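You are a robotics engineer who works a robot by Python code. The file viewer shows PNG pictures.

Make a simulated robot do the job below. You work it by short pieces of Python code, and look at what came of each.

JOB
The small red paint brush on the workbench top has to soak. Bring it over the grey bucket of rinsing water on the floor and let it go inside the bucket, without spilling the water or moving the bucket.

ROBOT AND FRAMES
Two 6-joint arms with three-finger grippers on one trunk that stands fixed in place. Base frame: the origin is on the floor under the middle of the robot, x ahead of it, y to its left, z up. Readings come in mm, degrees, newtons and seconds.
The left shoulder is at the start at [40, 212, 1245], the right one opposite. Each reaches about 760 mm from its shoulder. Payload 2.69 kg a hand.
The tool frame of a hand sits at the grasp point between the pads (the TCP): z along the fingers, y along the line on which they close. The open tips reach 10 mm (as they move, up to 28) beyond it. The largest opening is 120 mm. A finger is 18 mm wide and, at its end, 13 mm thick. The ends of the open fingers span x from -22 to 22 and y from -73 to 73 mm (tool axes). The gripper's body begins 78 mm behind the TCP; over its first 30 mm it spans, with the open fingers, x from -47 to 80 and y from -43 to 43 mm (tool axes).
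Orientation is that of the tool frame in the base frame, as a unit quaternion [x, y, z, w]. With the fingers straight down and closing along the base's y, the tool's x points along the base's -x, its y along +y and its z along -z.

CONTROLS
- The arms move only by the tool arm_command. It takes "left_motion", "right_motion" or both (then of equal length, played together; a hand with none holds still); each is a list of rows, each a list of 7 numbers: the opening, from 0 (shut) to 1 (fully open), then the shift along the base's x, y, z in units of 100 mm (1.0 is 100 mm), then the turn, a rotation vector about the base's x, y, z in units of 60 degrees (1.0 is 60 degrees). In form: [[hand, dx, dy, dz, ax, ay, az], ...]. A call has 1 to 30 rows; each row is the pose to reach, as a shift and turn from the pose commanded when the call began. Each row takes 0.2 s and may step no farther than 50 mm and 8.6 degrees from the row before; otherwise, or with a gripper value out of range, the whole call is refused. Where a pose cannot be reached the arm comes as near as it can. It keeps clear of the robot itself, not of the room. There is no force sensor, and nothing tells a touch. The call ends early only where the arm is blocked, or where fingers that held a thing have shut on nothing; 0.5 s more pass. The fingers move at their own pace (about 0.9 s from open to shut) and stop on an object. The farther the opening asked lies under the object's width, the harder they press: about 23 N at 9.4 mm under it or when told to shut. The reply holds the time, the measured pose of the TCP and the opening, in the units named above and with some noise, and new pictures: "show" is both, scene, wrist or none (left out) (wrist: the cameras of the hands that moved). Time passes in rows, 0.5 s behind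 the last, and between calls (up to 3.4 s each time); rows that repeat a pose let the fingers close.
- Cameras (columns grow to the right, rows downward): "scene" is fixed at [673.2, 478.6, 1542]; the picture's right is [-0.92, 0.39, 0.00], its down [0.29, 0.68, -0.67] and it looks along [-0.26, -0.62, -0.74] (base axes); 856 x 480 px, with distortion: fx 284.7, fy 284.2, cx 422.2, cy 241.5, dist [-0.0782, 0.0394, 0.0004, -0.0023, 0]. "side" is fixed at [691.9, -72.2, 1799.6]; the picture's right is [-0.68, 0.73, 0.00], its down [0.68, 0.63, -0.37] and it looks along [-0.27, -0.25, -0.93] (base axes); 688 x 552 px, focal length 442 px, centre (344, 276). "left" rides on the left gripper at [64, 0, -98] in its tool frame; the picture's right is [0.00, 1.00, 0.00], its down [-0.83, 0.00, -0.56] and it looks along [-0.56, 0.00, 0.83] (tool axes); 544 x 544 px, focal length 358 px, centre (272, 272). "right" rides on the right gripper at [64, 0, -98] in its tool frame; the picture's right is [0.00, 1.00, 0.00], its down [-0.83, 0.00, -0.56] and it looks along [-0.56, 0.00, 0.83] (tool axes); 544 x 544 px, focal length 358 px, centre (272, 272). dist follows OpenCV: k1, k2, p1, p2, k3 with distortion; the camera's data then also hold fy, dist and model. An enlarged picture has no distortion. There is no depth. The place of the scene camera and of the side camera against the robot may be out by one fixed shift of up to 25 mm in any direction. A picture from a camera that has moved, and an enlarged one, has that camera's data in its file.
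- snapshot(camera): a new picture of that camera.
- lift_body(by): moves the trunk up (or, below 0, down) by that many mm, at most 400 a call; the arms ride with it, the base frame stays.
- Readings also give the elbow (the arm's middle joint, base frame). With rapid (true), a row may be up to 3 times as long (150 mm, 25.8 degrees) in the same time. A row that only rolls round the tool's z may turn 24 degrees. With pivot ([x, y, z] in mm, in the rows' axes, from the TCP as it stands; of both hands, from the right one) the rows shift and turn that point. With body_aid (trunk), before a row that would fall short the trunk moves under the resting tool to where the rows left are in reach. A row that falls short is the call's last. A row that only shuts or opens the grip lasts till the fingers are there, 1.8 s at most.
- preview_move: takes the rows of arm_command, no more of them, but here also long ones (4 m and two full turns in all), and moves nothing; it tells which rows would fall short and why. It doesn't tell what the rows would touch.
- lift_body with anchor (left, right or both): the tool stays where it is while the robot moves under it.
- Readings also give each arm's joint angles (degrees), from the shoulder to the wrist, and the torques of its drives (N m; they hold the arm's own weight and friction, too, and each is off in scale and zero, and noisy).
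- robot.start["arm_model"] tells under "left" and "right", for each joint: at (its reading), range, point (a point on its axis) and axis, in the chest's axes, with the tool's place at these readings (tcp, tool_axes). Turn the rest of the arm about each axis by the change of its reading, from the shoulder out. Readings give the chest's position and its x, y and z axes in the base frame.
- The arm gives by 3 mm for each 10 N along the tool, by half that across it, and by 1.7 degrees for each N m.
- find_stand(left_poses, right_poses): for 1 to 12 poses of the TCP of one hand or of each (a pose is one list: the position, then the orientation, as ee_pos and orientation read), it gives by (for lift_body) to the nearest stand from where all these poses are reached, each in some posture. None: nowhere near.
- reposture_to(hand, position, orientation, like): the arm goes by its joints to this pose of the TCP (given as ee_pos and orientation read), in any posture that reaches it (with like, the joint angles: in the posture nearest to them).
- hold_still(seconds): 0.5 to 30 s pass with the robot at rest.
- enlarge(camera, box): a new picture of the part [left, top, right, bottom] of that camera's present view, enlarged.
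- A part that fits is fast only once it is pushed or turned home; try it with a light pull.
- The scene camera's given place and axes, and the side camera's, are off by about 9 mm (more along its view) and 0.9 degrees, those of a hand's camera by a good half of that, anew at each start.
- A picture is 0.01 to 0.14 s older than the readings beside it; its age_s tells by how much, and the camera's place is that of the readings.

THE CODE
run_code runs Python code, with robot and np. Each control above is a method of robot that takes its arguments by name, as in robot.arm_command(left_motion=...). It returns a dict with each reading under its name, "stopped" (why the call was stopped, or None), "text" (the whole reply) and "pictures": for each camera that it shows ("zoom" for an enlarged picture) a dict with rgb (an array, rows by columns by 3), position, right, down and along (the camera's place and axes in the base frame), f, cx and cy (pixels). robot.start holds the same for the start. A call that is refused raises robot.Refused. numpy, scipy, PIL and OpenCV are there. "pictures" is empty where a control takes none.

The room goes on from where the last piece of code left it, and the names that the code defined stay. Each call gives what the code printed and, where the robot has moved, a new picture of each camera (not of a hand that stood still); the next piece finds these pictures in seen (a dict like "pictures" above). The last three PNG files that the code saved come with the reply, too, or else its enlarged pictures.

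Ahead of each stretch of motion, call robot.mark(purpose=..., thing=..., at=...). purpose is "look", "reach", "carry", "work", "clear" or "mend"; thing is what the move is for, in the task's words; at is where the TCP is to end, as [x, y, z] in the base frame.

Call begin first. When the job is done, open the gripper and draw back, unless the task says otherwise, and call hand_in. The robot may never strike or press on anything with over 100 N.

Request:
begin()

```text
The code runs in /workdir/runs/start0.
time_s: 0.0
left_ee_pos: [552.6, 213.0, 1015.7]
left_orientation: [0.001, 1.0, 0.0, 0.0]
left_opening: 119.9
left_joint angles: [68.4, 0.0, 0.0, 46.0, 0.0, -114.4, -0.1]
left_joint torques: [22.06, 1.53, 0.15, 4.93, -0.15, -0.11, 0.2]
left_elbow: [321.5, 211.0, 1160.7]
right_ee_pos: [381.4, -393.1, 1107.8]
right_orientation: [0.0, 1.0, 0.0, 0.0]
right_opening: 120.2
right_joint angles: [-26.3, 141.4, 0.0, 97.3, 138.7, -58.1, 5.4]
right_joint torques: [8.44, 7.15, 0.7, -2.44, -0.08, 0.04, 0.01]
right_elbow: [165.8, -395.7, 1436.0]
trunk travel left (down, up): [-372.0, 126.0]
chest position: [0.6, -0.2, 1243.9]
chest axes: [[1.0, 0.0, -0.0002], [0.0, 1.0, 0.0001], [0.0002, -0.0001, 1.0]]
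at 0 s; pictures: scene, right, left, side
```

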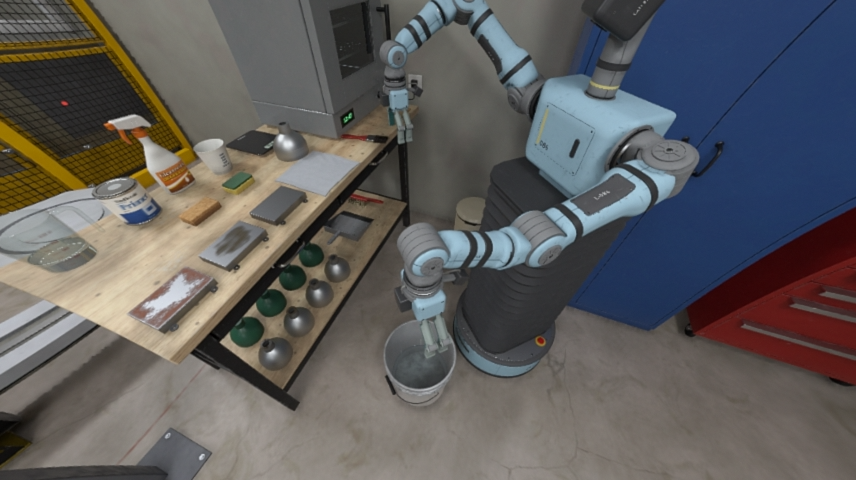

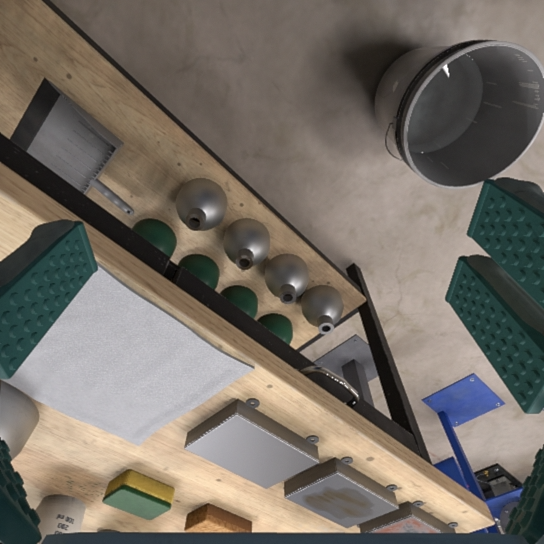

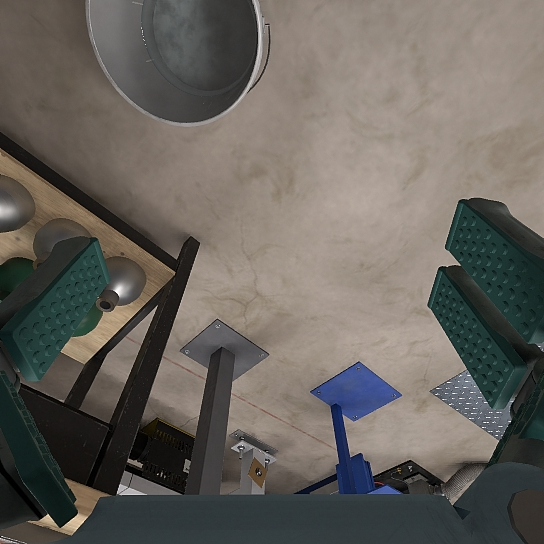

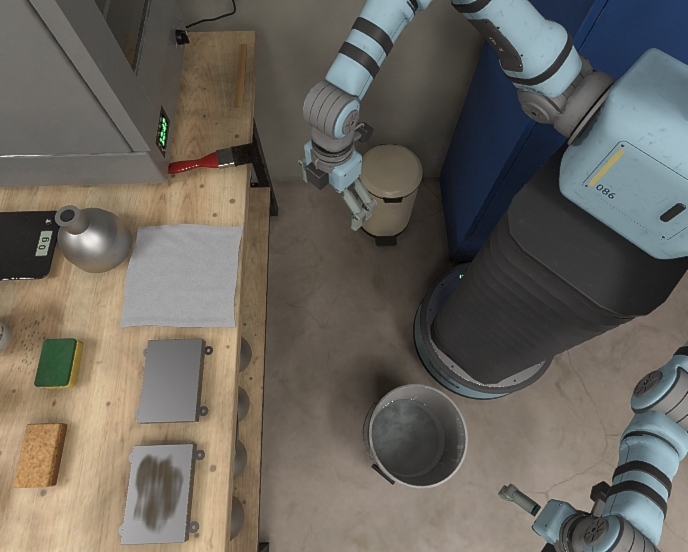

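```python
from PIL import Image
print(robot.start.keys())
print(robot.start['arm_model'])
for k,p in robot.start['pictures'].items():
    print(k,{a:(b if a!='rgb' else b.shape) for a,b in p.items()})
z1=robot.enlarge(camera='side',box=[150,110,280,210])['pictures']['zoom']
z2=robot.enlarge(camera='scene',box=[325,105,415,165])['pictures']['zoom']
z3=robot.enlarge(camera='scene',box=[320,170,420,250])['pictures']['zoom']
for z in (z1,z2,z3): print({a:(b if a!='rgb' else b.shape) for a,b in z.items()})
```

```text
dict_keys(['stopped', 'text', 'time_s', 'left_ee_pos', 'left_orientation', 'left_opening', 'left_joint angles', 'left_joint torques', 'left_elbow', 'right_ee_pos', 'right_orientation', 'right_opening', 'right_joint angles', 'right_joint torques', 'right_elbow', 'trunk travel left (down, up)', 'chest position', 'chest axes', 'pictures', 'arm_model'])
{'left': {'at': [68.39, -0.01, 0.0, 46.01, -0.04, -114.4, -0.06], 'range': [[-66.0, 170.0], [-23.0, 147.0], [0.0, 0.0], [2.0, 144.0], [-164.0, 164.0], [-115.0, 115.0], [-172.0, 172.0]], 'point': [[39.7, 147.5, 0.1], [39.7, 212.2, 0.1], [121.5, 212.2, -32.3], [322.5, 212.1, -82.1], [403.5, 212.1, -75.7], [551.5, 212.1, -8.6], [551.5, 212.1, -63.6]], 'axis': [[0.0, -1.0, 0.0001], [0.3681, 0.0001, 0.9298], [0.0, 0.0, 0.0], [-0.0002, -1.0, 0.0002], [-0.9106, 0.0001, -0.4133], [0.0001, -1.0, -0.0005], [-0.0002, -0.0005, 1.0]], 'slides': [False, False, False, False, False, False, False], 'tcp': [551.5, 212.2, -229.0], 'tool_axes': [[-1.0, 0.001, -0.0002], [0.001, 1.0, 0.0005], [0.0002, 0.0005, -1.0]]}, 'right': {'at': [-26.28, 141.36, 0.0, 97.3, 138.72, -58.12, 5.41], 'range': [[-66.0, 170.0], [-23.0, 147.0], [0.0, 0.0], [2.0, 144.0], [-164.0, 164.0], [-115.0, 115.0], [-172.0, 172.0]], 'point': [[39.7, -147.2, 0.1], [39.7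, -211.9, 0.1], [70.1, -266.8, 61.7], [165.9, -394.9, 193.2], [243.2, -406.0, 170.5], [380.6, -393.2, 84.8], [380.6, -393.2, 29.8]], 'axis': [[0.0, -1.0, 0.0001], [-0.8967, 0.0, 0.4426], [0.0, 0.0, 0.0], [0.2764, 0.7812, 0.5598], [0.8455, 0.0793, -0.5281], [0.0938, -0.9956, 0.0007], [0.0002, -0.0006, -1.0]], 'slides': [False, False, False, False, False, False, False], 'tcp': [380.6, -393.3, -135.6], 'tool_axes': [[-1.0, 0.0005, -0.0002], [0.0005, 1.0, -0.0006], [0.0002, -0.0006, -1.0]]}}
scene {'position': array([ 673.2,  478.6, 1542. ]), 'right': array([-0.9204,  0.3911,  0.    ]), 'down': array([ 0.2889,  0.6798, -0.6741]), 'along': array([-0.2636, -0.6204, -0.7386]), 'f': 284.7, 'cx': 422.2, 'cy': 241.5, 'fy': 284.2, 'dist': array([-0.0782,  0.0394,  0.0004, -0.0023,  0.    ]), 'model': 'radial', 'age_s': 0.067, 'rgb': (480, 856, 3)}
right {'position': array([ 318.4, -393.9, 1207. ]), 'right': array([-4.3e-03,  1.0e+00, -7.0e-04]), 'down': array([0.8315, 0.004 , 0.5555]), 'along': array([ 0.5555,  0.0018, -0.8315]), 'f': 358.3, 'cx': 272.0, 'cy': 272.0, 'age_s': 0.045, 'rgb': (544, 544, 3)}
left {'position': array([ 486.9,  210.6, 1113.9]), 'right': array([0.0063, 1.    , 0.001 ]), 'down': array([ 0.8312, -0.0058,  0.556 ]), 'along': array([ 0.556 , -0.0027, -0.8312]), 'f': 358.3, 'cx': 272.0, 'cy': 272.0, 'age_s': 0.048, 'rgb': (544, 544, 3)}
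side {'position': array([ 691.9,  -72.2, 1799.6]), 'right': array([-0.6806,  0.7327,  0.    ]), 'down': array([ 0.6799,  0.6315, -0.3726]), 'along': array([-0.273 , -0.2536, -0.928 ]), 'f': 441.5, 'cx': 344.0, 'cy': 276.0, 'age_s': 0.063, 'rgb': (552, 688, 3)}
{'position': array([ 691.9,  -72.2, 1799.6]), 'right': array([-0.6806,  0.7327,  0.    ]), 'down': array([ 0.6799,  0.6315, -0.3726]), 'along': array([-0.273 , -0.2536, -0.928 ]), 'f': 2336.7, 'cx': 1026.7, 'cy': 889.9, 'age_s': 0.063, 'rgb': (552, 688, 3)}
{'position': array([ 673.2,  478.6, 1542. ]), 'right': array([-0.9204,  0.3911,  0.    ]), 'down': array([ 0.2889,  0.6798, -0.6741]), 'along': array([-0.2636, -0.6204, -0.7386]), 'f': 2172.8, 'cx': 833.6, 'cy': 1067.2, 'age_s': 0.067, 'rgb': (479, 856, 3)}
{'position': array([ 673.2,  478.6, 1542. ]), 'right': array([-0.9204,  0.3911,  0.    ]), 'down': array([ 0.2889,  0.6798, -0.6741]), 'along': array([-0.2636, -0.6204, -0.7386]), 'f': 1681.2, 'cx': 739.6, 'cy': 428.4, 'age_s': 0.067, 'rgb': (479, 856, 3)}
at 0 s; pictures: 002_zoom.png, 003_zoom.png, 004_zoom.png
```

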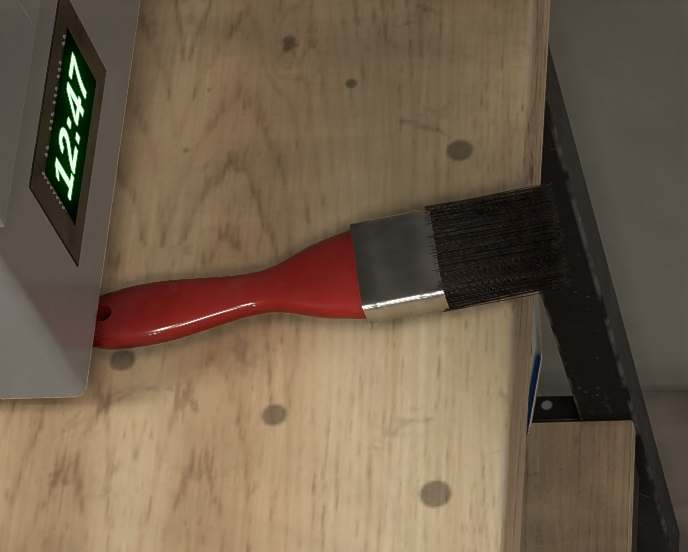

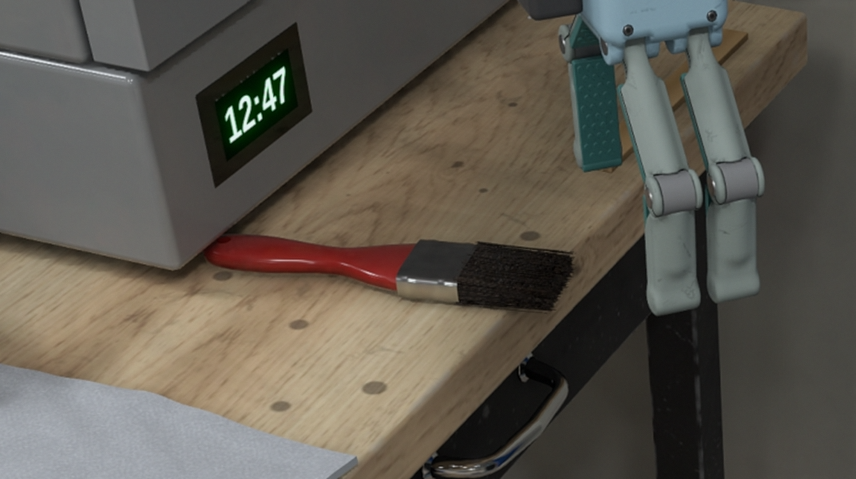

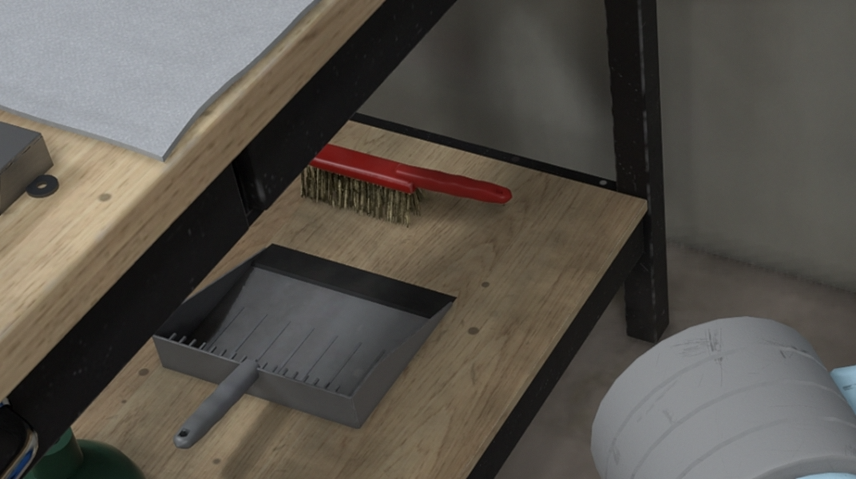

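```python
import cv2
from scipy.spatial.transform import Rotation as Rot
np.set_printoptions(precision=1,suppress=True)
def ray(p,u,v):
    fy=p.get('fy',p['f'])
    if p.get('dist') is not None:
        K=np.array([[p['f'],0,p['cx']],[0,fy,p['cy']],[0,0,1.]])
        x,y=cv2.undistortPoints(np.array([[[u,v]]],float),K,np.array(p['dist'],float))[0,0]
    else: x,y=(u-p['cx'])/p['f'],(v-p['cy'])/fy
    d=x*np.array(p['right'])+y*np.array(p['down'])+np.array(p['along'])
    return np.array(p['position'],float),d/np.linalg.norm(d)
def onz(p,u,v,z):
    o,d=ray(p,u,v); return o+d*(z-o[2])/d[2]
def tri(*obs):
    A=np.zeros((3,3));b=np.zeros(3);rs=[ray(*o) for o in obs]
    for o,d in rs:
        M=np.eye(3)-np.outer(d,d);A+=M;b+=M@o
    x=np.linalg.solve(A,b)
    return x,[round(float(np.linalg.norm(np.cross(x-o,d))),1) for o,d in rs]
def proj(p,X):
    X=np.atleast_2d(np.array(X,float))-p['position']
    c=np.stack([X@p['right'],X@p['down'],X@p['along']],1)
    fy=p.get('fy',p['f'])
    K=np.array([[p['f'],0,p['cx']],[0,fy,p['cy']],[0,0,1.]])
    d=p.get('dist'); d=np.zeros(5) if d is None else np.array(d,float)
    return cv2.projectPoints(c,np.zeros(3),np.zeros(3),K,d)[0][:,0]
S=robot.start['pictures']
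for n,a,b in [('knot1',(459,150),(530,236)),('knot2',(274,414),(298,324)),('knot3',(436,493),(375,388)),('knot4',(122,360),(222,276)),('knot5',(351,84),(483,190)),('knot6',(290,44),(458,164)),
  ('ferrule near handle',(363,304),(398,275)),('ferrule near bristle',(444,291),(458,280)),('ferrule far handle',(352,224),(419,240)),('ferrule far bristle',(428,208),(477,243)),('hole',(104,313),(224,240)),('oven corner',(86,396),(176,270))]:
    print(n,*tri((z1,*a),(z2,*b)))
z4=robot.enlarge(camera='side',box=[345,375,490,495])['pictures']['zoom']
z5=robot.enlarge(camera='scene',box=[340,310,500,410])['pictures']['zoom']
z6=robot.enlarge(camera='side',box=[0,0,344,276])['pictures']['zoom']
```

```text
knot1 [ 339.3 -772.6  900.2] [5.6, 5.6]
knot2 [ 495.2 -724.9  899.1] [6.3, 6.3]
knot3 [ 472.1 -641.6  897.2] [5.9, 5.9]
knot4 [ 523.7 -797.6  899.6] [6.4, 6.4]
knot5 [ 349.2 -838.1  902.3] [5.6, 5.6]
knot6 [ 353.8 -877.4  903.1] [5.8, 5.8]
ferrule near handle [ 432.4 -729.1  914.5] [5.6, 5.6]
ferrule near bristle [ 402.8 -706.3  916.2] [5.2, 5.2]
ferrule far handle [ 408.2 -765.8  914.8] [6.9, 6.9]
ferrule far bristle [ 378.4 -745.9  916.1] [6.4, 6.4]
hole [ 516.3 -811.3  914.4] [6.5, 6.5]
oven corner [ 550.5 -780.1  917.3] [6.8, 6.8]
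at 0 s; pictures: 005_zoom.png, 006_zoom.png, 007_zoom.png
```

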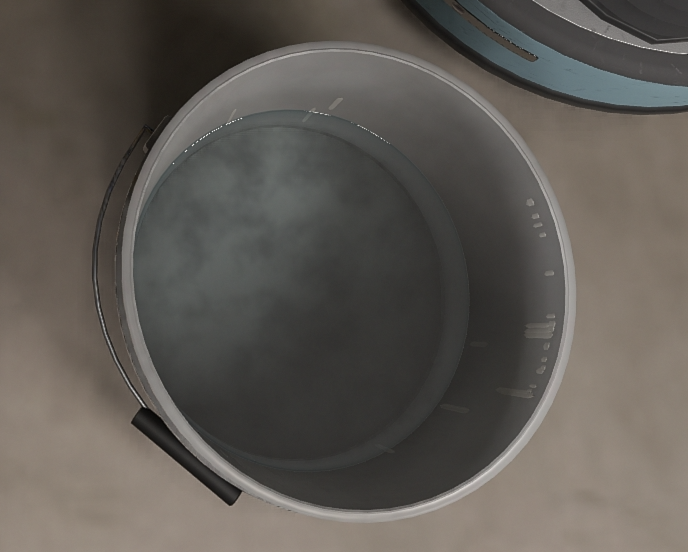

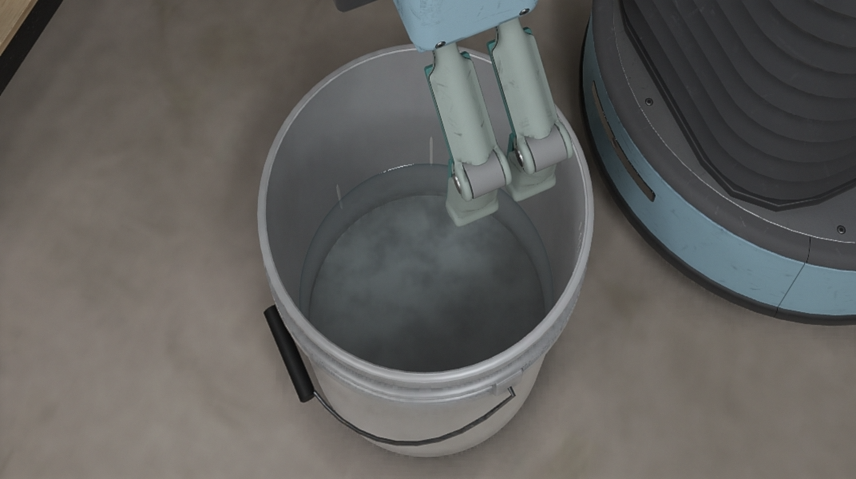

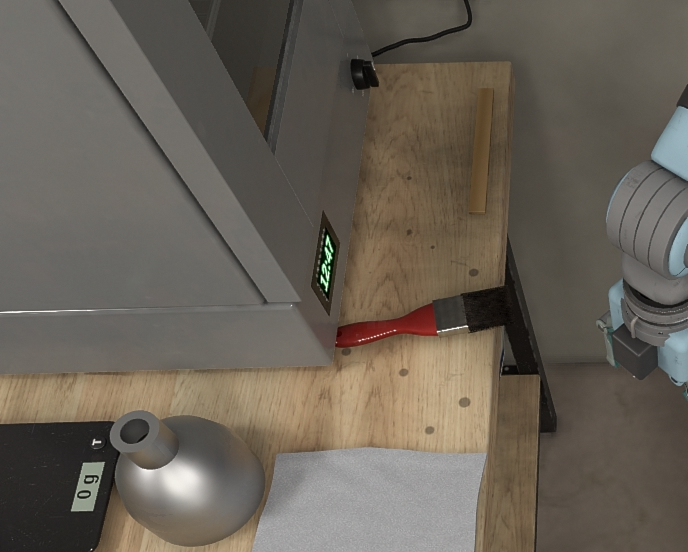

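```python
from scipy.optimize import least_squares
rim={'side':(z4,[(335,42),(575,290),(365,521),(122,268),(200,91),(500,116),(520,453),(190,446)]),
 'scene':(z5,[(258,215),(594,215),(425,384),(400,46),(300,100),(300,327),(550,333)]),
 'left':(S['left'],[(185,126),(87,10),(264,25),(120,93),(240,99)]),
 'right':(S['right'],[(490,41),(402,130),(455,187),(430,75),(520,161)])}
def res(x,keys):
    r=[]
    for k in keys:
        p,pts=rim[k]
        for u,v in pts:
            q=onz(p,u,v,x[2]); r.append(np.hypot(*(q[:2]-x[:2]))-x[3])
    return r
for keys in (['side','scene'],['left','right'],list(rim)):
    s=least_squares(res,[400,80,350,140],args=(keys,));print(keys,s.x,np.array(s.fun))
for k in rim:
    s=least_squares(lambda y:res([y[0],y[1],365,y[2]],[k]),[400,80,140]);print(k,s.x)
z7=robot.enlarge(camera='scene',box=[250,0,530,157])['pictures']['zoom']
z8=robot.enlarge(camera='side',box=[270,70,470,250])['pictures']['zoom']
z9=robot.enlarge(camera='scene',box=[330,210,600,365])['pictures']['zoom']
```

```text
['side', 'scene'] [500.   58.6 354.4 152.6] [ 2.   1.6 -5.  -3.9 -0.3  2.1 -0.3 -4.   4.  -5.   2.3 -1.7  3.   4.4
  1. ]
['left', 'right'] [482.1  47.7 373.6 151.6] [ 4.4 -4.  -1.5  2.7 -2.1  1.1  3.  -7.4 -0.8  4.5]
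['side', 'scene', 'left', 'right'] [494.3  53.8 351.1 153.5] [ -5.9   1.7   1.8  -4.7  -6.7  -3.2   4.5   0.5   7.6  -8.2   7.3  -6.7
   2.3  10.1   2.4  -4.1  12.1  -8.7   7.2 -16.   10.7  -1.  -13.    2.
   8. ]
side [497.7  57.6 150.4]
scene [506.3  63.  151.3]
left [487.4  45.1 151. ]
right [481.1  54.2 153.7]
at 0 s; pictures: 008_zoom.png, 009_zoom.png, 010_zoom.png
```

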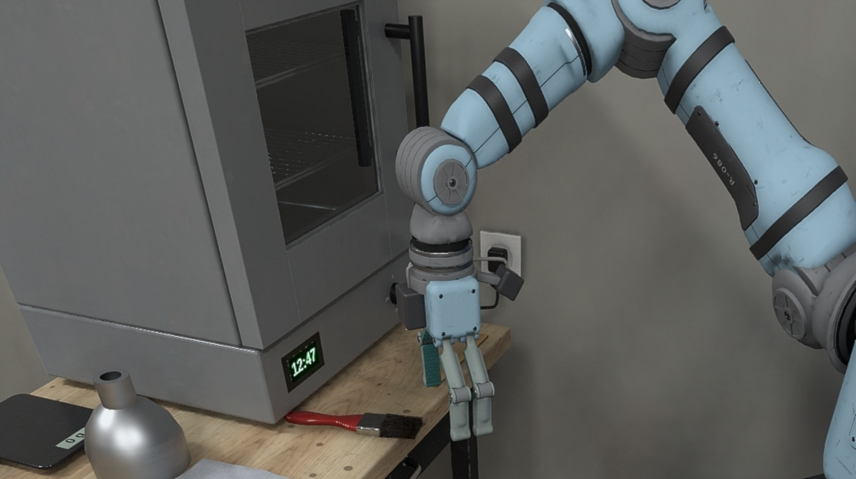

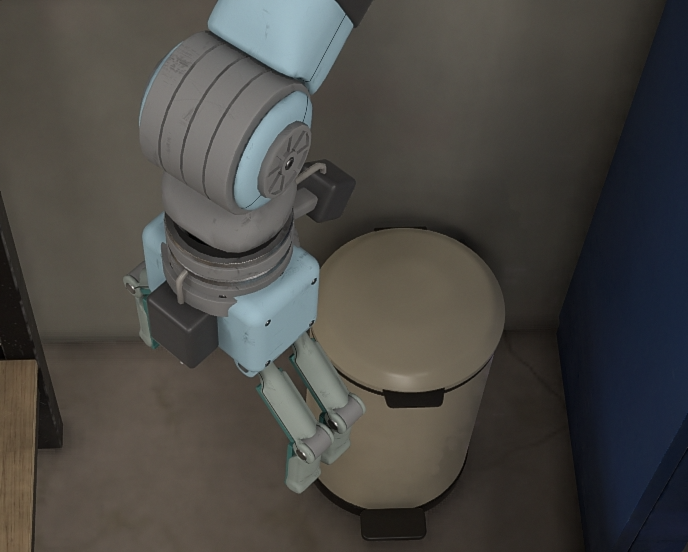

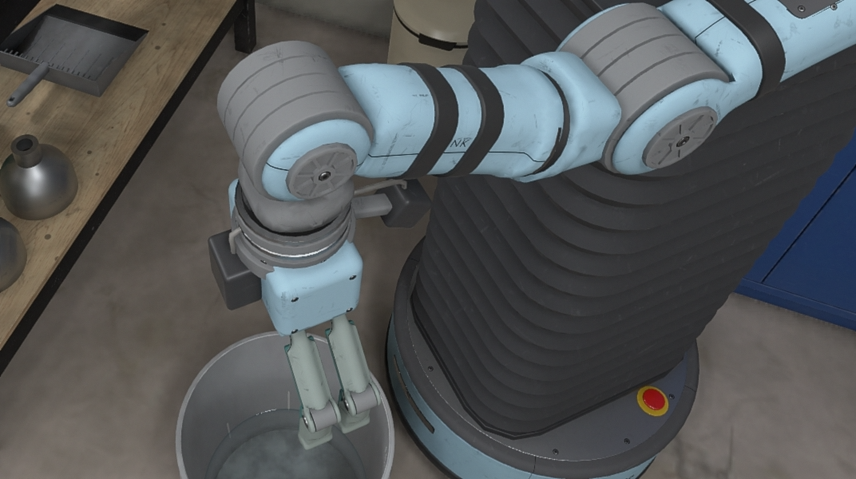

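```python
a1=robot.enlarge(camera='right',box=[170,320,394,544])['pictures']['zoom']
a2=robot.enlarge(camera='side',box=[10,300,324,552])['pictures']['zoom']
a3=robot.enlarge(camera='scene',box=[150,160,360,278])['pictures']['zoom']
```

```text
at 0 s; pictures: 011_zoom.png, 012_zoom.png, 013_zoom.png
```

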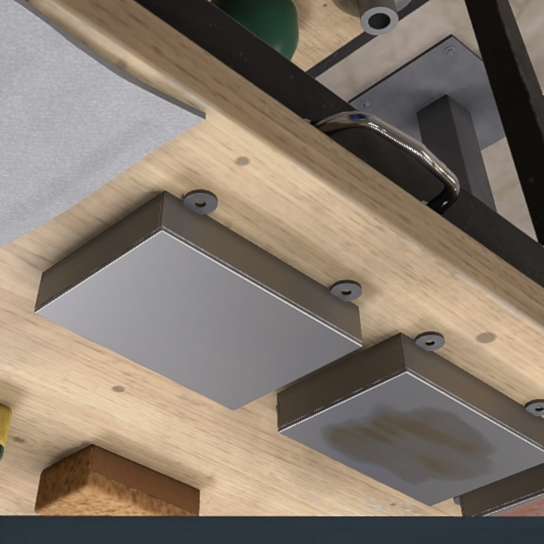

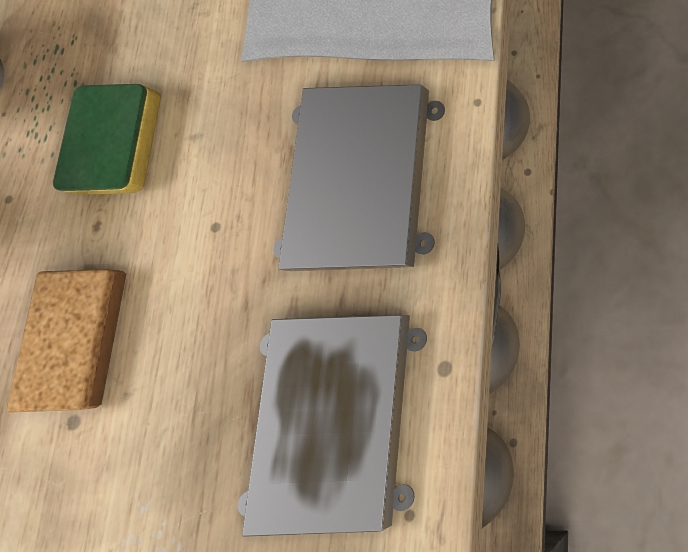

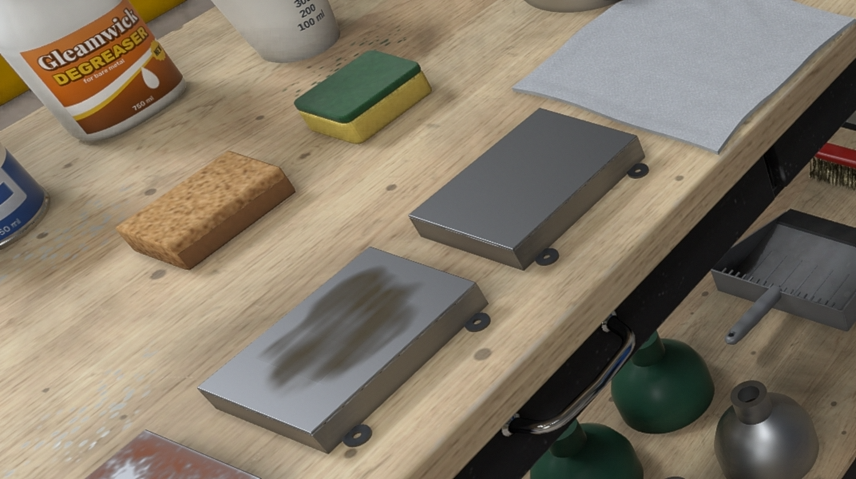

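```python
b1=robot.enlarge(camera='left',box=[70,210,290,430])['pictures']['zoom']
b2=robot.enlarge(camera='scene',box=[100,310,400,480])['pictures']['zoom']
b3=robot.enlarge(camera='right',box=[170,180,400,410])['pictures']['zoom']
```

```text
at 0 s; pictures: 014_zoom.png, 015_zoom.png, 016_zoom.png
```

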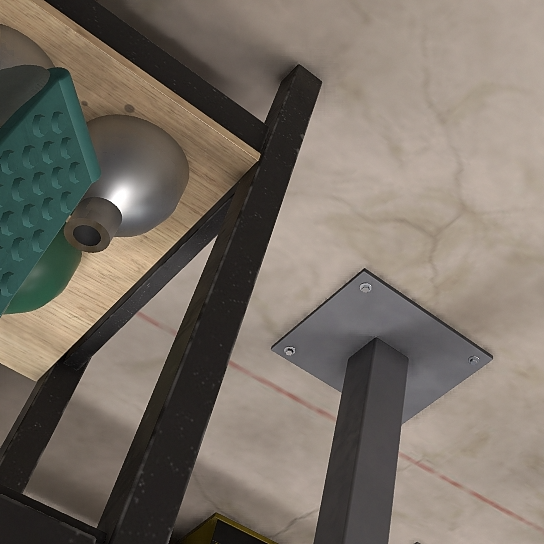

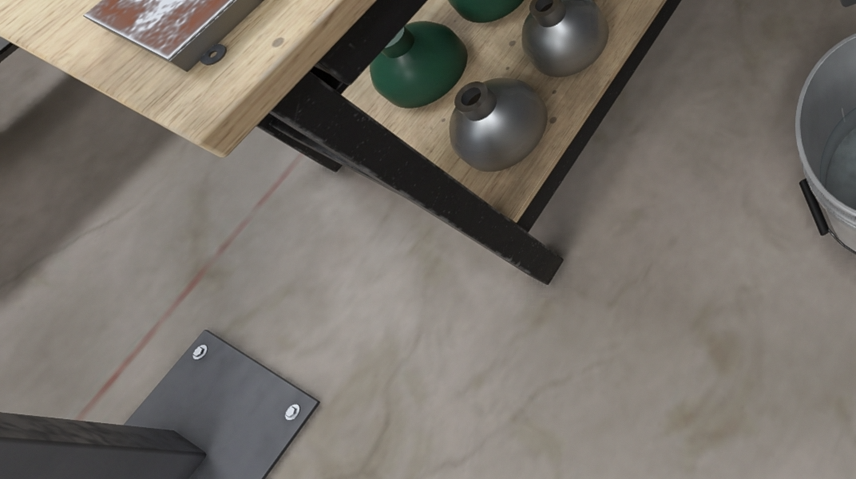

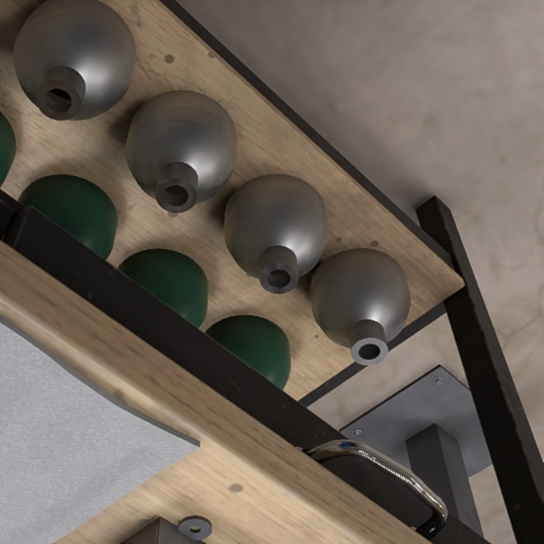

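```python
c1=robot.enlarge(camera='scene',box=[180,240,430,380])['pictures']['zoom']
c2=robot.enlarge(camera='right',box=[0,50,190,240])['pictures']['zoom']
c3=robot.enlarge(camera='side',box=[470,360,688,552])['pictures']['zoom']
```

```text
at 0 s; pictures: 017_zoom.png, 018_zoom.png, 019_zoom.png
```

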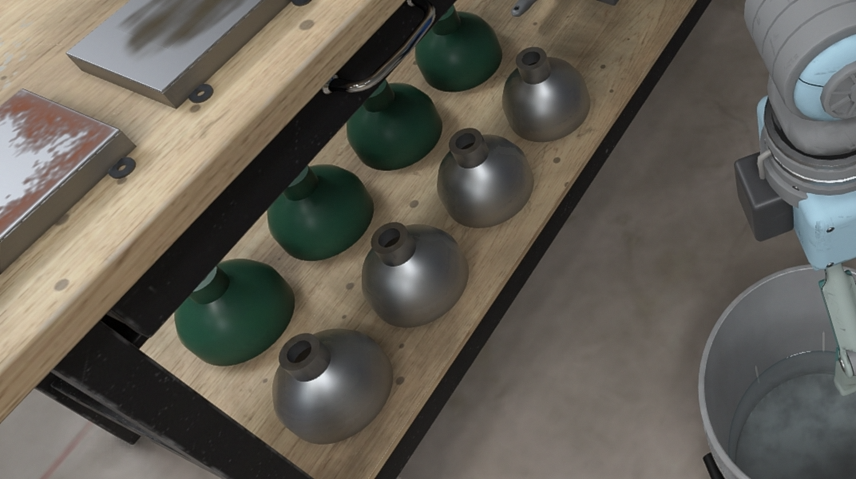

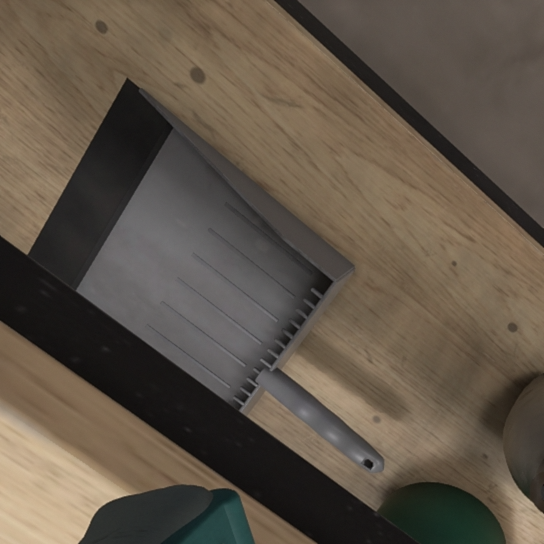

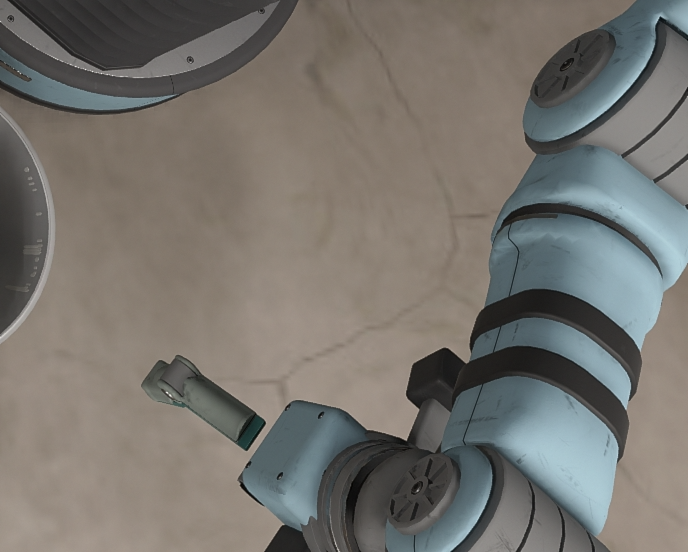

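```python
cams=['scene','side','left','right']
def corr(p,c):
    q=dict(p); R=np.stack([p['right'],p['down'],p['along']],1).astype(float)
    U,_,Vt=np.linalg.svd(R);R=U@Vt
    q['position']=np.array(p['position'])+R@c[:3]
    R2=R@Rot.from_rotvec(np.radians(c[3:])).as_matrix()
    q['right'],q['down'],q['along']=R2.T
    return q
F={ # name: list of (cam,pic,u,v)
'Tk1':[('side',z1,459,150),('scene',z2,530,236)],
'Tk2':[('side',z1,274,414),('scene',z2,298,324)],
'Tk3':[('side',z1,436,493),('scene',z2,375,388)],
'Tk4':[('side',z1,122,360),('scene',z2,222,276)],
'Tk5':[('side',z1,351,84),('scene',z2,483,190)],
'Tk6':[('side',z1,290,44),('scene',z2,458,164)],
'Tk7':[('right',a1,242,161),('side',a2,477,103),('scene',a3,679,178)],
'Tk8':[('right',a1,486,338),('side',a2,444,369),('scene',a3,483,354)],
'Tk9':[('right',a1,118,389),('side',a2,215,227),('scene',a3,391,188)],
'Tk10':[('side',a2,73,422),('scene',a3,157,274)],
'p1':[('right',a1,161,230),('side',a2,420,85),('scene',a3,637,136)],
'p2':[('right',a1,35,311),('side',a2,303,88),('scene',a3,541,108)],
'p3':[('right',a1,234,409),('side',a2,279,269),('scene',a3,409,216)],
'p4':[('right',a1,362,345),('side',a2,405,266),('scene',a3,513,250)],
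'p5':[('right',a1,407,371),('side',a2,401,316),('scene',a3,475,282)],
'p6':[('right',a1,278,431),('side',a2,272,319),('scene',a3,371,247)],
'p7':[('side',a2,243,535),('scene',a3,198,388)],
'p8':[('side',a2,382,531),('scene',a3,311,433)],
'l1':[('right',b3,370,351),('left',b1,87,235),('scene',c1,298,353)],
'l2':[('right',b3,279,278),('scene',c1,388,238)],
'l3':[('right',b3,176,196),('scene',c1,465,141)],
'l4':[('right',b3,58,100),('scene',c1,531,58)],
'Sk1':[('right',b3,375,243),('left',b1,129,108),('scene',c1,399,380)],
'Sk2':[('right',b3,169,59),('scene',c1,556,160)],
'Sk3':[('right',c2,197,75),('scene',z3,473,331)],
'Sk4':[('right',c2,101,27),('scene',z3,485,284)],
'd1':[('right',c2,128,79),('scene',z3,456,297)],
'Bb1':[('right',b3,438,379),('left',b1,365,288),('scene',b2,292,412)],
'Bb2':[('right',b3,358,432),('left',b1,290,351),('scene',b2,199,352)],
}
ch=np.array(robot.start['chest position'])
AM=robot.start['arm_model']
# hubs: (point, dir, widthindex, cam, pic,u,v)
H=[(ch+AM['right']['point'][5],-np.array(AM['right']['axis'][5]),0,'scene',z7,452,183),
   (ch+AM['right']['point'][5],-np.array(AM['right']['axis'][5]),0,'side',z8,290,163),
   (ch+AM['left']['point'][5],np.array([0,1.,0]),0,'scene',z9,325,176),
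   (ch+AM['left']['point'][5],np.array([0,-1.,0]),0,'side',c3,417,488),
   (ch+AM['left']['point'][3],np.array([0,1.,0]),1,'scene',z9,683,143),
   (ch+AM['left']['point'][3],np.array([0,-1.,0]),1,'side',c3,568,64)]
names=list(F)
X0=np.array([tri(*[o[1:] for o in F[n]])[0] for n in names])
def ba(x,names,verbose=False):
    C={c:x[6*i:6*i+6] for i,c in enumerate(cams)}
    sh=x[24:27];w=x[27:29];zt,zs=x[29:31];bk=x[31:35];X=x[35:].reshape(-1,3)
    r=[];cache={}
    def cp(c,p):
        if id(p) not in cache: cache[id(p)]=corr(p,C[c])
        return cache[id(p)]
    for n,P in zip(names,X):
        for c,p,u,v in F[n]:
            e=proj(cp(c,p),P)[0]-[u,v]; r+=list(e/1.2)
            if verbose and np.abs(e).max()>2: print(n,c,e)
        if n[0]=='T': r.append((P[2]-zt)/0.3)
        if n[0]=='S': r.append((P[2]-zs)/0.3)
        if n[0]=='B': r.append((P[2]-13)/6)
    for P,d,i,c,p,u,v in H:
        e=proj(cp(c,p),P+d*w[i])[0]-[u,v]; r+=list(e/2)
        if verbose: print('hub',c,e)
    for c,(p,pts) in rim.items():
        for u,v in pts:
            q=onz(cp(c,p),u,v,bk[2]); r.append((np.hypot(*(q[:2]-bk[:2]))-bk[3])/2.5)
    for c in cams:
        if c in('scene','side'):
            R=np.stack([S[c]['right'],S[c]['down'],S[c]['along']],1)
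            r+=list((C[c][:3]-R.T@sh)/np.array([6,6,10]))+list(C[c][3:]/0.6)
        else: r+=list(C[c][:3]/np.array([3,3,5]))+list(C[c][3:]/0.35)
    r+=list(sh/12)
    return np.array(r)
x0=np.r_[np.zeros(27),45,55,900,300,490,52,365,151,X0.ravel()]
s=least_squares(ba,x0,args=(names,),loss='soft_l1');ba(s.x,names,True)
np.set_printoptions(precision=2,suppress=True)
xb=s.x;C={c:xb[6*i:6*i+6] for i,c in enumerate(cams)}
print(C,xb[24:35],s.cost)
print('sd',np.sqrt(np.diag(np.linalg.inv(s.jac.T@s.jac)))[24:41])
Z1,Z2=corr(z1,C['side']),corr(z2,C['scene'])
for n,a,b in [('knot1',(459,150),(530,236)),('ferrule near handle',(363,304),(398,275)),('ferrule near bristle',(444,291),(458,280)),('ferrule far handle',(352,224),(419,240)),('ferrule far bristle',(428,208),(477,243)),('hole',(104,313),(224,240)),('oven corner',(86,396),(176,270))]:
    print(n,*tri((Z1,*a),(Z2,*b)))
e1=robot.enlarge(camera='side',box=[195,135,260,180])['pictures']['zoom']
e2=robot.enlarge(camera='scene',box=[350,127,395,152])['pictures']['zoom']
```

```text
hub scene [ 1.3 -0. ]
hub side [-0.2 -0.2]
hub scene [0.2 0.4]
hub side [0.2 0.1]
hub scene [ 0.3 -0.8]
hub side [-1.2  1. ]
{'scene': array([  5.08, -23.09,  13.01,  -0.2 ,   0.11,  -0.11]), 'side': array([ -4.39, -11.51,   0.41,   0.09,  -0.14,  -0.29]), 'left': array([ 0.37,  0.53,  0.33, -0.17, -0.11, -0.01]), 'right': array([ 0.45,  0.09,  8.15, -0.13, -0.44,  0.32])} [ -7.95 -12.52   4.53  35.6   45.5  900.32 247.37 490.28  44.8  366.27
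 151.12] 15.352806597909925
sd [5.18 6.11 6.91 1.03 1.08 1.91 3.83 2.58 2.23 4.35 0.75 2.37 2.92 1.93
 2.15 2.52 1.93]
knot1 [ 329.29 -791.51  899.83] [0.0, 0.0]
ferrule near handle [ 423.11 -746.02  915.45] [0.2, 0.2]
ferrule near bristle [ 393.45 -723.12  917.34] [0.4, 0.4]
ferrule far handle [ 398.64 -783.83  914.95] [1.1, 1.1]
ferrule far bristle [ 368.68 -763.93  916.39] [0.8, 0.8]
hole [ 507.3  -828.72  914.82] [0.2, 0.2]
oven corner [ 541.64 -796.36  918.43] [0.4, 0.4]
at 0 s; pictures: 020_zoom.png, 021_zoom.png
```

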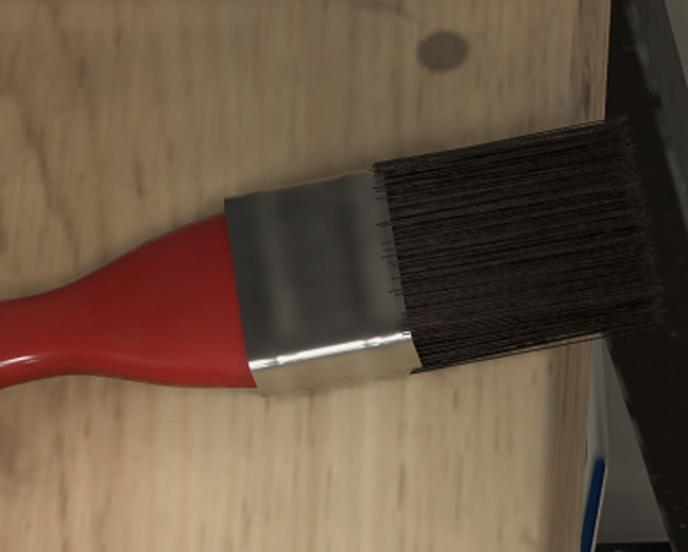

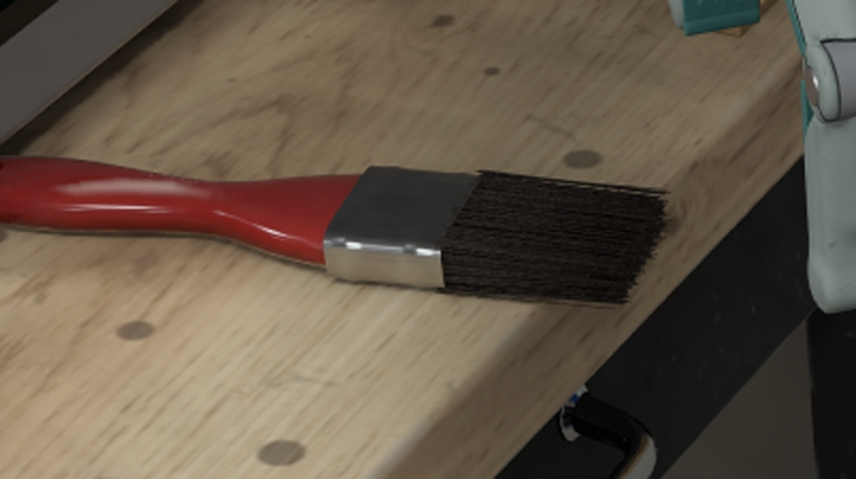

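```python
M=AM['right'];JI=[0,1,3,4,5,6]
q0=np.array(M['at'])[JI];RG=np.array(M['range'])[JI]
PT=np.array(M['point'])[JI];AX=np.array(M['axis'])[JI];AX/=np.linalg.norm(AX,axis=1)[:,None]
def fk(q,chz):
    R=np.eye(3);t=np.zeros(3);pts=[]
    for i in range(6):
        pts.append(R@PT[i]+t)
        Ri=Rot.from_rotvec(AX[i]*np.radians(q[i]-q0[i])).as_matrix()
        t=t+R@(PT[i]-Ri@PT[i]);R=R@Ri
    c=np.array([0.6,-0.2,chz])
    return R@np.array(M['tcp'])+t+c,R@np.array(M['tool_axes']).T,np.array(pts)+c
def ik(P,R,chz,qi):
    def f(q):
        p,r,_=fk(q,chz);return np.r_[p-P,Rot.from_matrix(r@R.T).as_rotvec()*300]
    s=least_squares(f,np.clip(qi,RG[:,0]+.01,RG[:,1]-.01),bounds=(RG[:,0],RG[:,1]),max_nfev=80)
    return s.x,np.linalg.norm(s.fun)
def allik(P,R,chz,n=30):
    out=[];rs=np.random.RandomState(0)
    for k in range(n):
        q,e=ik(P,R,chz,rs.uniform(RG[:,0],RG[:,1]))
        if e<0.5 and not any(np.abs(q-o).max()<2 for o in out): out.append(q)
    return out
R0=np.diag([-1.,1,-1])
def ori(yaw,tilt,roll=0):
    # fingers lean by tilt toward azimuth yaw; camera on the near/lower side at roll 0
    return (Rot.from_euler('z',yaw,degrees=True)*Rot.from_euler('y',-tilt,degrees=True)).as_matrix()@R0@Rot.from_euler('z',roll,degrees=True).as_matrix()
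fc=np.array([396,-754.2,900.3]);yaw=-34
for tilt in (28,30,32,34,36,40):
    R=ori(yaw,tilt)
    tip=fc+[0,0,1.5+22*np.sin(np.radians(tilt))]+5*np.array([.829,-.559,0])
    P=tip-28*R[:,2]; W=P-220.4*R[:,2]
    print(tilt,P,W,np.hypot(W[0]-40.3,W[1]+212.1))
    for chz in (1244,1180,1120):
        print('  ',chz,np.linalg.norm(W-[40.3,-212.1,chz]).round(1),[(q.round(),fk(q,chz)[2][2].round()) for q in allik(P,R,chz,12)])
f1=robot.enlarge(camera='scene',box=[380,290,500,365])['pictures']['zoom']
f2=robot.enlarge(camera='side',box=[490,470,580,542])['pictures']['zoom']
f3=robot.enlarge(camera='side',box=[315,170,395,234])['pictures']['zoom']
```

```text
28 [ 389.25 -749.64  936.85] [ 303.47 -691.78 1131.45] 547.1311516430088
   1244 558.6 []
   1180 549.3 []
   1120 547.3 []
30 [ 388.54 -749.17  937.05] [ 297.18 -687.54 1127.92] 540.4006446607017
   1244 552.7 []
   1180 542.9 []
   1120 540.5 []
32 [ 387.84 -748.7   937.2 ] [ 291.02 -683.39 1124.11] 533.8266261294202
   1244 547.1 []
   1180 536.7 []
   1120 533.8 [(array([ 72.,  63.,  19.,  30., -72., -26.]), array([ 174., -474., 1106.]))]
34 [ 387.16 -748.24  937.32] [ 284.99 -679.32 1120.04] 527.4165189704978
   1244 541.8 []
   1180 530.8 [(array([ 51.,  64.,  26.,  47., -64., -22.]), array([ 157., -476., 1120.]))]
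   1120 527.4 [(array([ 58.,  66.,  31.,  41., -73., -20.]), array([ 157., -480., 1081.]))]
36 [ 386.5  -747.79  937.38] [ 279.1  -675.35 1115.69] 521.1774271669174
   1244 536.7 []
   1180 525.1 [(array([ 41.,  66.,  34.,  55., -62., -18.]), array([ 139., -480., 1108.]))]
   1120 521.2 [(array([ 49.,  68.,  38.,  49., -71., -16.]), array([ 140., -485., 1070.])), (array([-51., 112.,  38., 157., -39., -25.]), array([ 141., -485., 1166.]))]
40 [ 385.22 -746.93  937.39] [ 267.77 -667.71 1106.23] 509.2390510422103
   1244 527.5 [(array([ 30.,  63.,  31.,  64., -47., -22.]), array([ 131., -473., 1142.]))]
   1180 514.6 [(array([ 26.,  70.,  44.,  65., -55., -11.]), array([ 108., -488., 1102.]))]
   1120 509.4 [(array([ 32.,  74.,  48.,  62., -64.,  -8.]), array([ 107., -494., 1065.])), (array([-39., 106.,  48., 139., -32., -16.]), array([ 113., -494., 1166.]))]
at 0 s; pictures: 022_zoom.png, 023_zoom.png, 024_zoom.png
```

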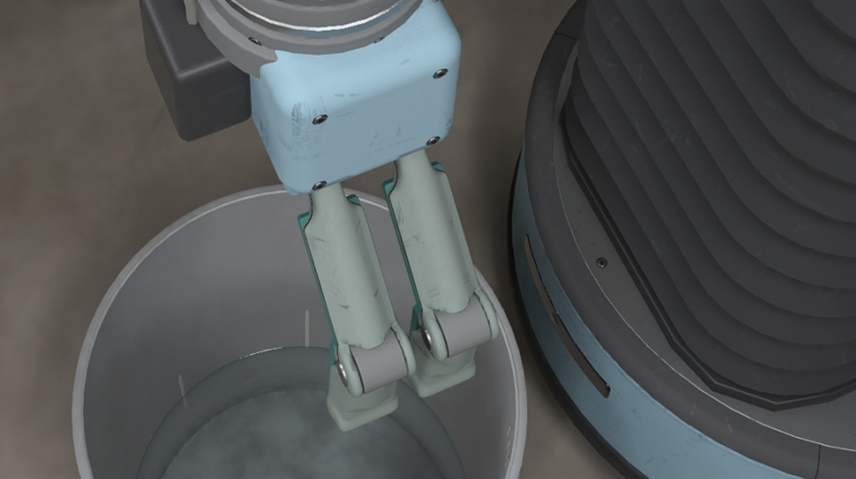

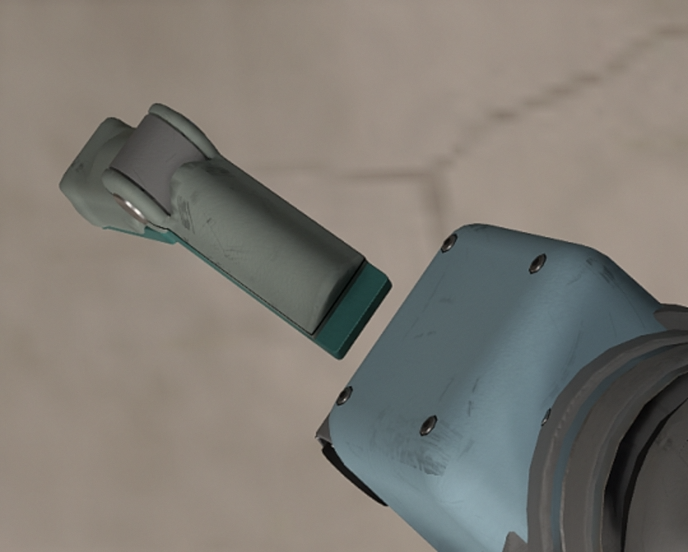

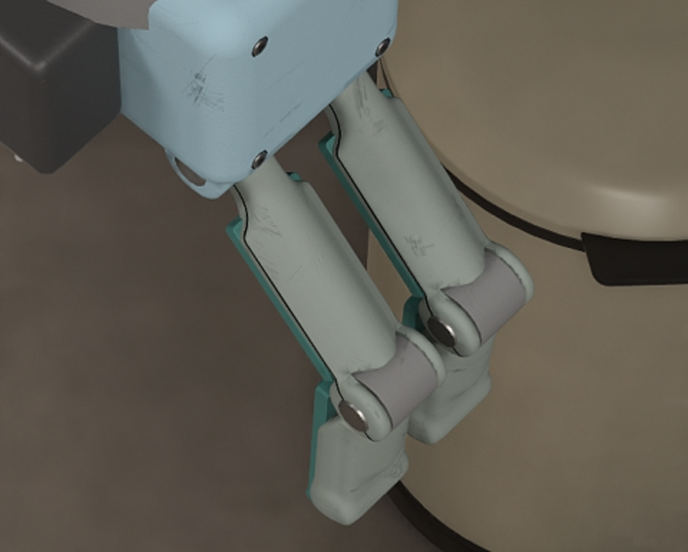

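```python
np.set_printoptions(precision=1,suppress=True)
def onplane(p,u,v,n,d0):
    o,d=ray(p,u,v);n=np.array(n,float);return o+d*(d0-o@n)/(d@n)
cs=lambda p:corr(p,C['scene']);cd=lambda p:corr(p,C['side'])
tcp=np.array([381.3,-393.3,1108.])
for n,(u,v),y in [('cam',(523,281),-380),('cam',(513,301),-380),('cam',(497,290),-380),('cam',(507,268),-380),('box',(407,330),-375),('box',(402,294),-375)]:
    print(n,R0.T@(onplane(cs(z7),u,v,[0,1,0],y)-tcp))
print('knuckle',R0.T@(tri((cd(f3),353,415),(Z2,655,195))[0]-tcp),R0.T@(tri((cd(f3),441,331),(Z2,715,183))[0]-tcp))
# water
pts=[(300,110),(469,295),(310,472),(420,174),(200,138),(420,421)]
for zc in (60,80,100,120):
    s=least_squares(lambda y:[np.hypot(*(onz(cd(z4),u,v,zc)[:2]-y[:2]))-y[2] for u,v in pts],[490,45,130]);print('water',zc,s.x)
pts=[(280,125),(441,295),(290,460),(397,184),(200,149),(395,408)]
for zc in (5,15):
    s=least_squares(lambda y:[np.hypot(*(onz(cd(z4),u,v,zc)[:2]-y[:2]))-y[2] for u,v in pts],[490,45,130]);print('bottom',zc,s.x)
print('bench edge',[onz(cd(z6),*q,900) for q in [(511,63),(497,350),(484,540)]])
print('oven face',[onz(cd(z6),*q,918) for q in [(333,365),(369,110)]])
print('bristle tip',[onz(cd(e1),*q,914) for q in [(625,120),(660,300)]])
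print('handle',[onplane(cs(z7),*q,[-.68,.73,0],np.dot([-.68,.73,0],[541.6,-796.4,0])+45) for q in [(415,20),(423,125)]])
print('pedestal',tri((cd(S['side']),508,215),(cs(S['scene']),490,175)))
def oriz(zdir,az):
    z=np.array(zdir,float);z/=np.linalg.norm(z)
    x=-np.array([np.cos(np.radians(az)),np.sin(np.radians(az)),0]);x-=z*(x@z);x/=np.linalg.norm(x)
    return np.stack([x,np.cross(z,x),z],1)
bc=np.array([490.3,44.8])
pose=lambda P,R:[float(v) for v in list(P)+list(Rot.from_matrix(R).as_quat())]
for az in (30,45):
  for tl in (15,20,25,30):
    for tz in (295,315,335):
        R=ori(az,tl);tip=np.r_[bc-28*np.array([np.cos(np.radians(az)),np.sin(np.radians(az))]),tz];P=tip-28*R[:,2]
        q,e=ik(P,R,872,[35,-20,30,0,-30,0])
        print(az,tl,tz,q.round(),round(e,1),robot.find_stand(right_poses=[pose(P,R)])['text'][:160].replace('\n',' '))
```

```text
cam [  82.    13.3 -120.2]
cam [  70.7   13.3 -102.1]
cam [  52.8   13.3 -115.4]
cam [  64.2   13.3 -134.9]
box [-48.4  18.3 -92.9]
box [ -49.9   18.3 -127.6]
knuckle [-22.2  73.  -42.7] [  3.1  73.  -43. ]
water 60 [483.5  48.  136.9]
water 80 [485.8  46.5 135.3]
water 100 [488.2  45.  133.7]
water 120 [490.5  43.5 132.2]
bottom 5 [486.1  44.5 129.5]
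bottom 15 [487.3  43.8 128.8]
bench edge [array([   47.7, -1028.6,   900. ]), array([ 387.5, -683. ,  900. ]), array([ 566. , -507.3,  900. ])]
oven face [array([ 540.4, -796.7,  918. ]), array([  252. , -1084.7,   918. ])]
bristle tip [array([ 319. , -734.1,  914. ]), array([ 347.8, -690.7,  914. ])]
handle [array([  179.4, -1072.2,  1350.2]), array([  178.1, -1073.4,  1221. ])]
pedestal (array([ 158.2, -148.3, 1038.2]), [10.9, 10.9])
30 15 295 [ 42. -23.  12. -19. -42.  -4.] 7.6 by: None
30 15 315 [ 48. -23.   2. -18. -39.  -2.] 3.6 by: None
30 15 335 [ 35. -23.  34. -15. -58. -12.] 14.7 by: None
30 20 295 [ 33. -23.  25. -18. -43.  -9.] 0.0 by: None
30 20 315 [ 29. -23.  38. -16. -51. -14.] 6.6 by: None
30 20 335 [ 27. -23.  47. -14. -57. -17.] 14.6 by: None
30 25 295 [ 25. -22.  38. -15. -42. -15.] 0.0 by: None
30 25 315 [ 22. -23.  47. -14. -49. -18.] 4.9 by: None
30 25 335 [ 21. -23.  54. -12. -54. -21.] 12.8 by: None
30 30 295 [ 20. -22.  44. -12. -38. -20.] 0.0 by: None
30 30 315 [ 17. -23.  53. -12. -45. -22.] 1.6 by: None
30 30 335 [ 16. -23.  60.  -9. -50. -25.] 9.6 by: None
45 15 295 [ 43. -21.  12. -10. -43. -26.] 10.4 by: None
45 15 315 [ 42. -21.  18. -10. -49. -26.] 0.0 by: None
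45 15 335 [ 34. -23.  37. -12. -61. -29.] 0.0 by: None
45 20 295 [ 41. -19.  12.  -5. -38. -30.] 0.3 by: None
45 20 315 [ 31. -21.  37.  -7. -53. -33.] 0.0 by: None
45 20 335 [ 28. -22.  47.  -8. -61. -34.] 0.0 by: None
45 25 295 [ 30. -19.  33.  -1. -44. -38.] 0.0 by: None
45 25 315 [ 26. -20.  45.  -3. -52. -38.] 0.0 by: None
45 25 335 [ 23. -21.  54.  -4. -58. -38.] 0.0 by: None
45 30 295 [ 25. -18.  39.   5. -42. -44.] 0.0 by: None
45 30 315 [ 22. -19.  50.   3. -49. -43.] 0.0 by: None
45 30 335 [ 19. -20.  58.   1. -55. -43.] 0.0 by: None
at 0 s; pictures: scene, side
```

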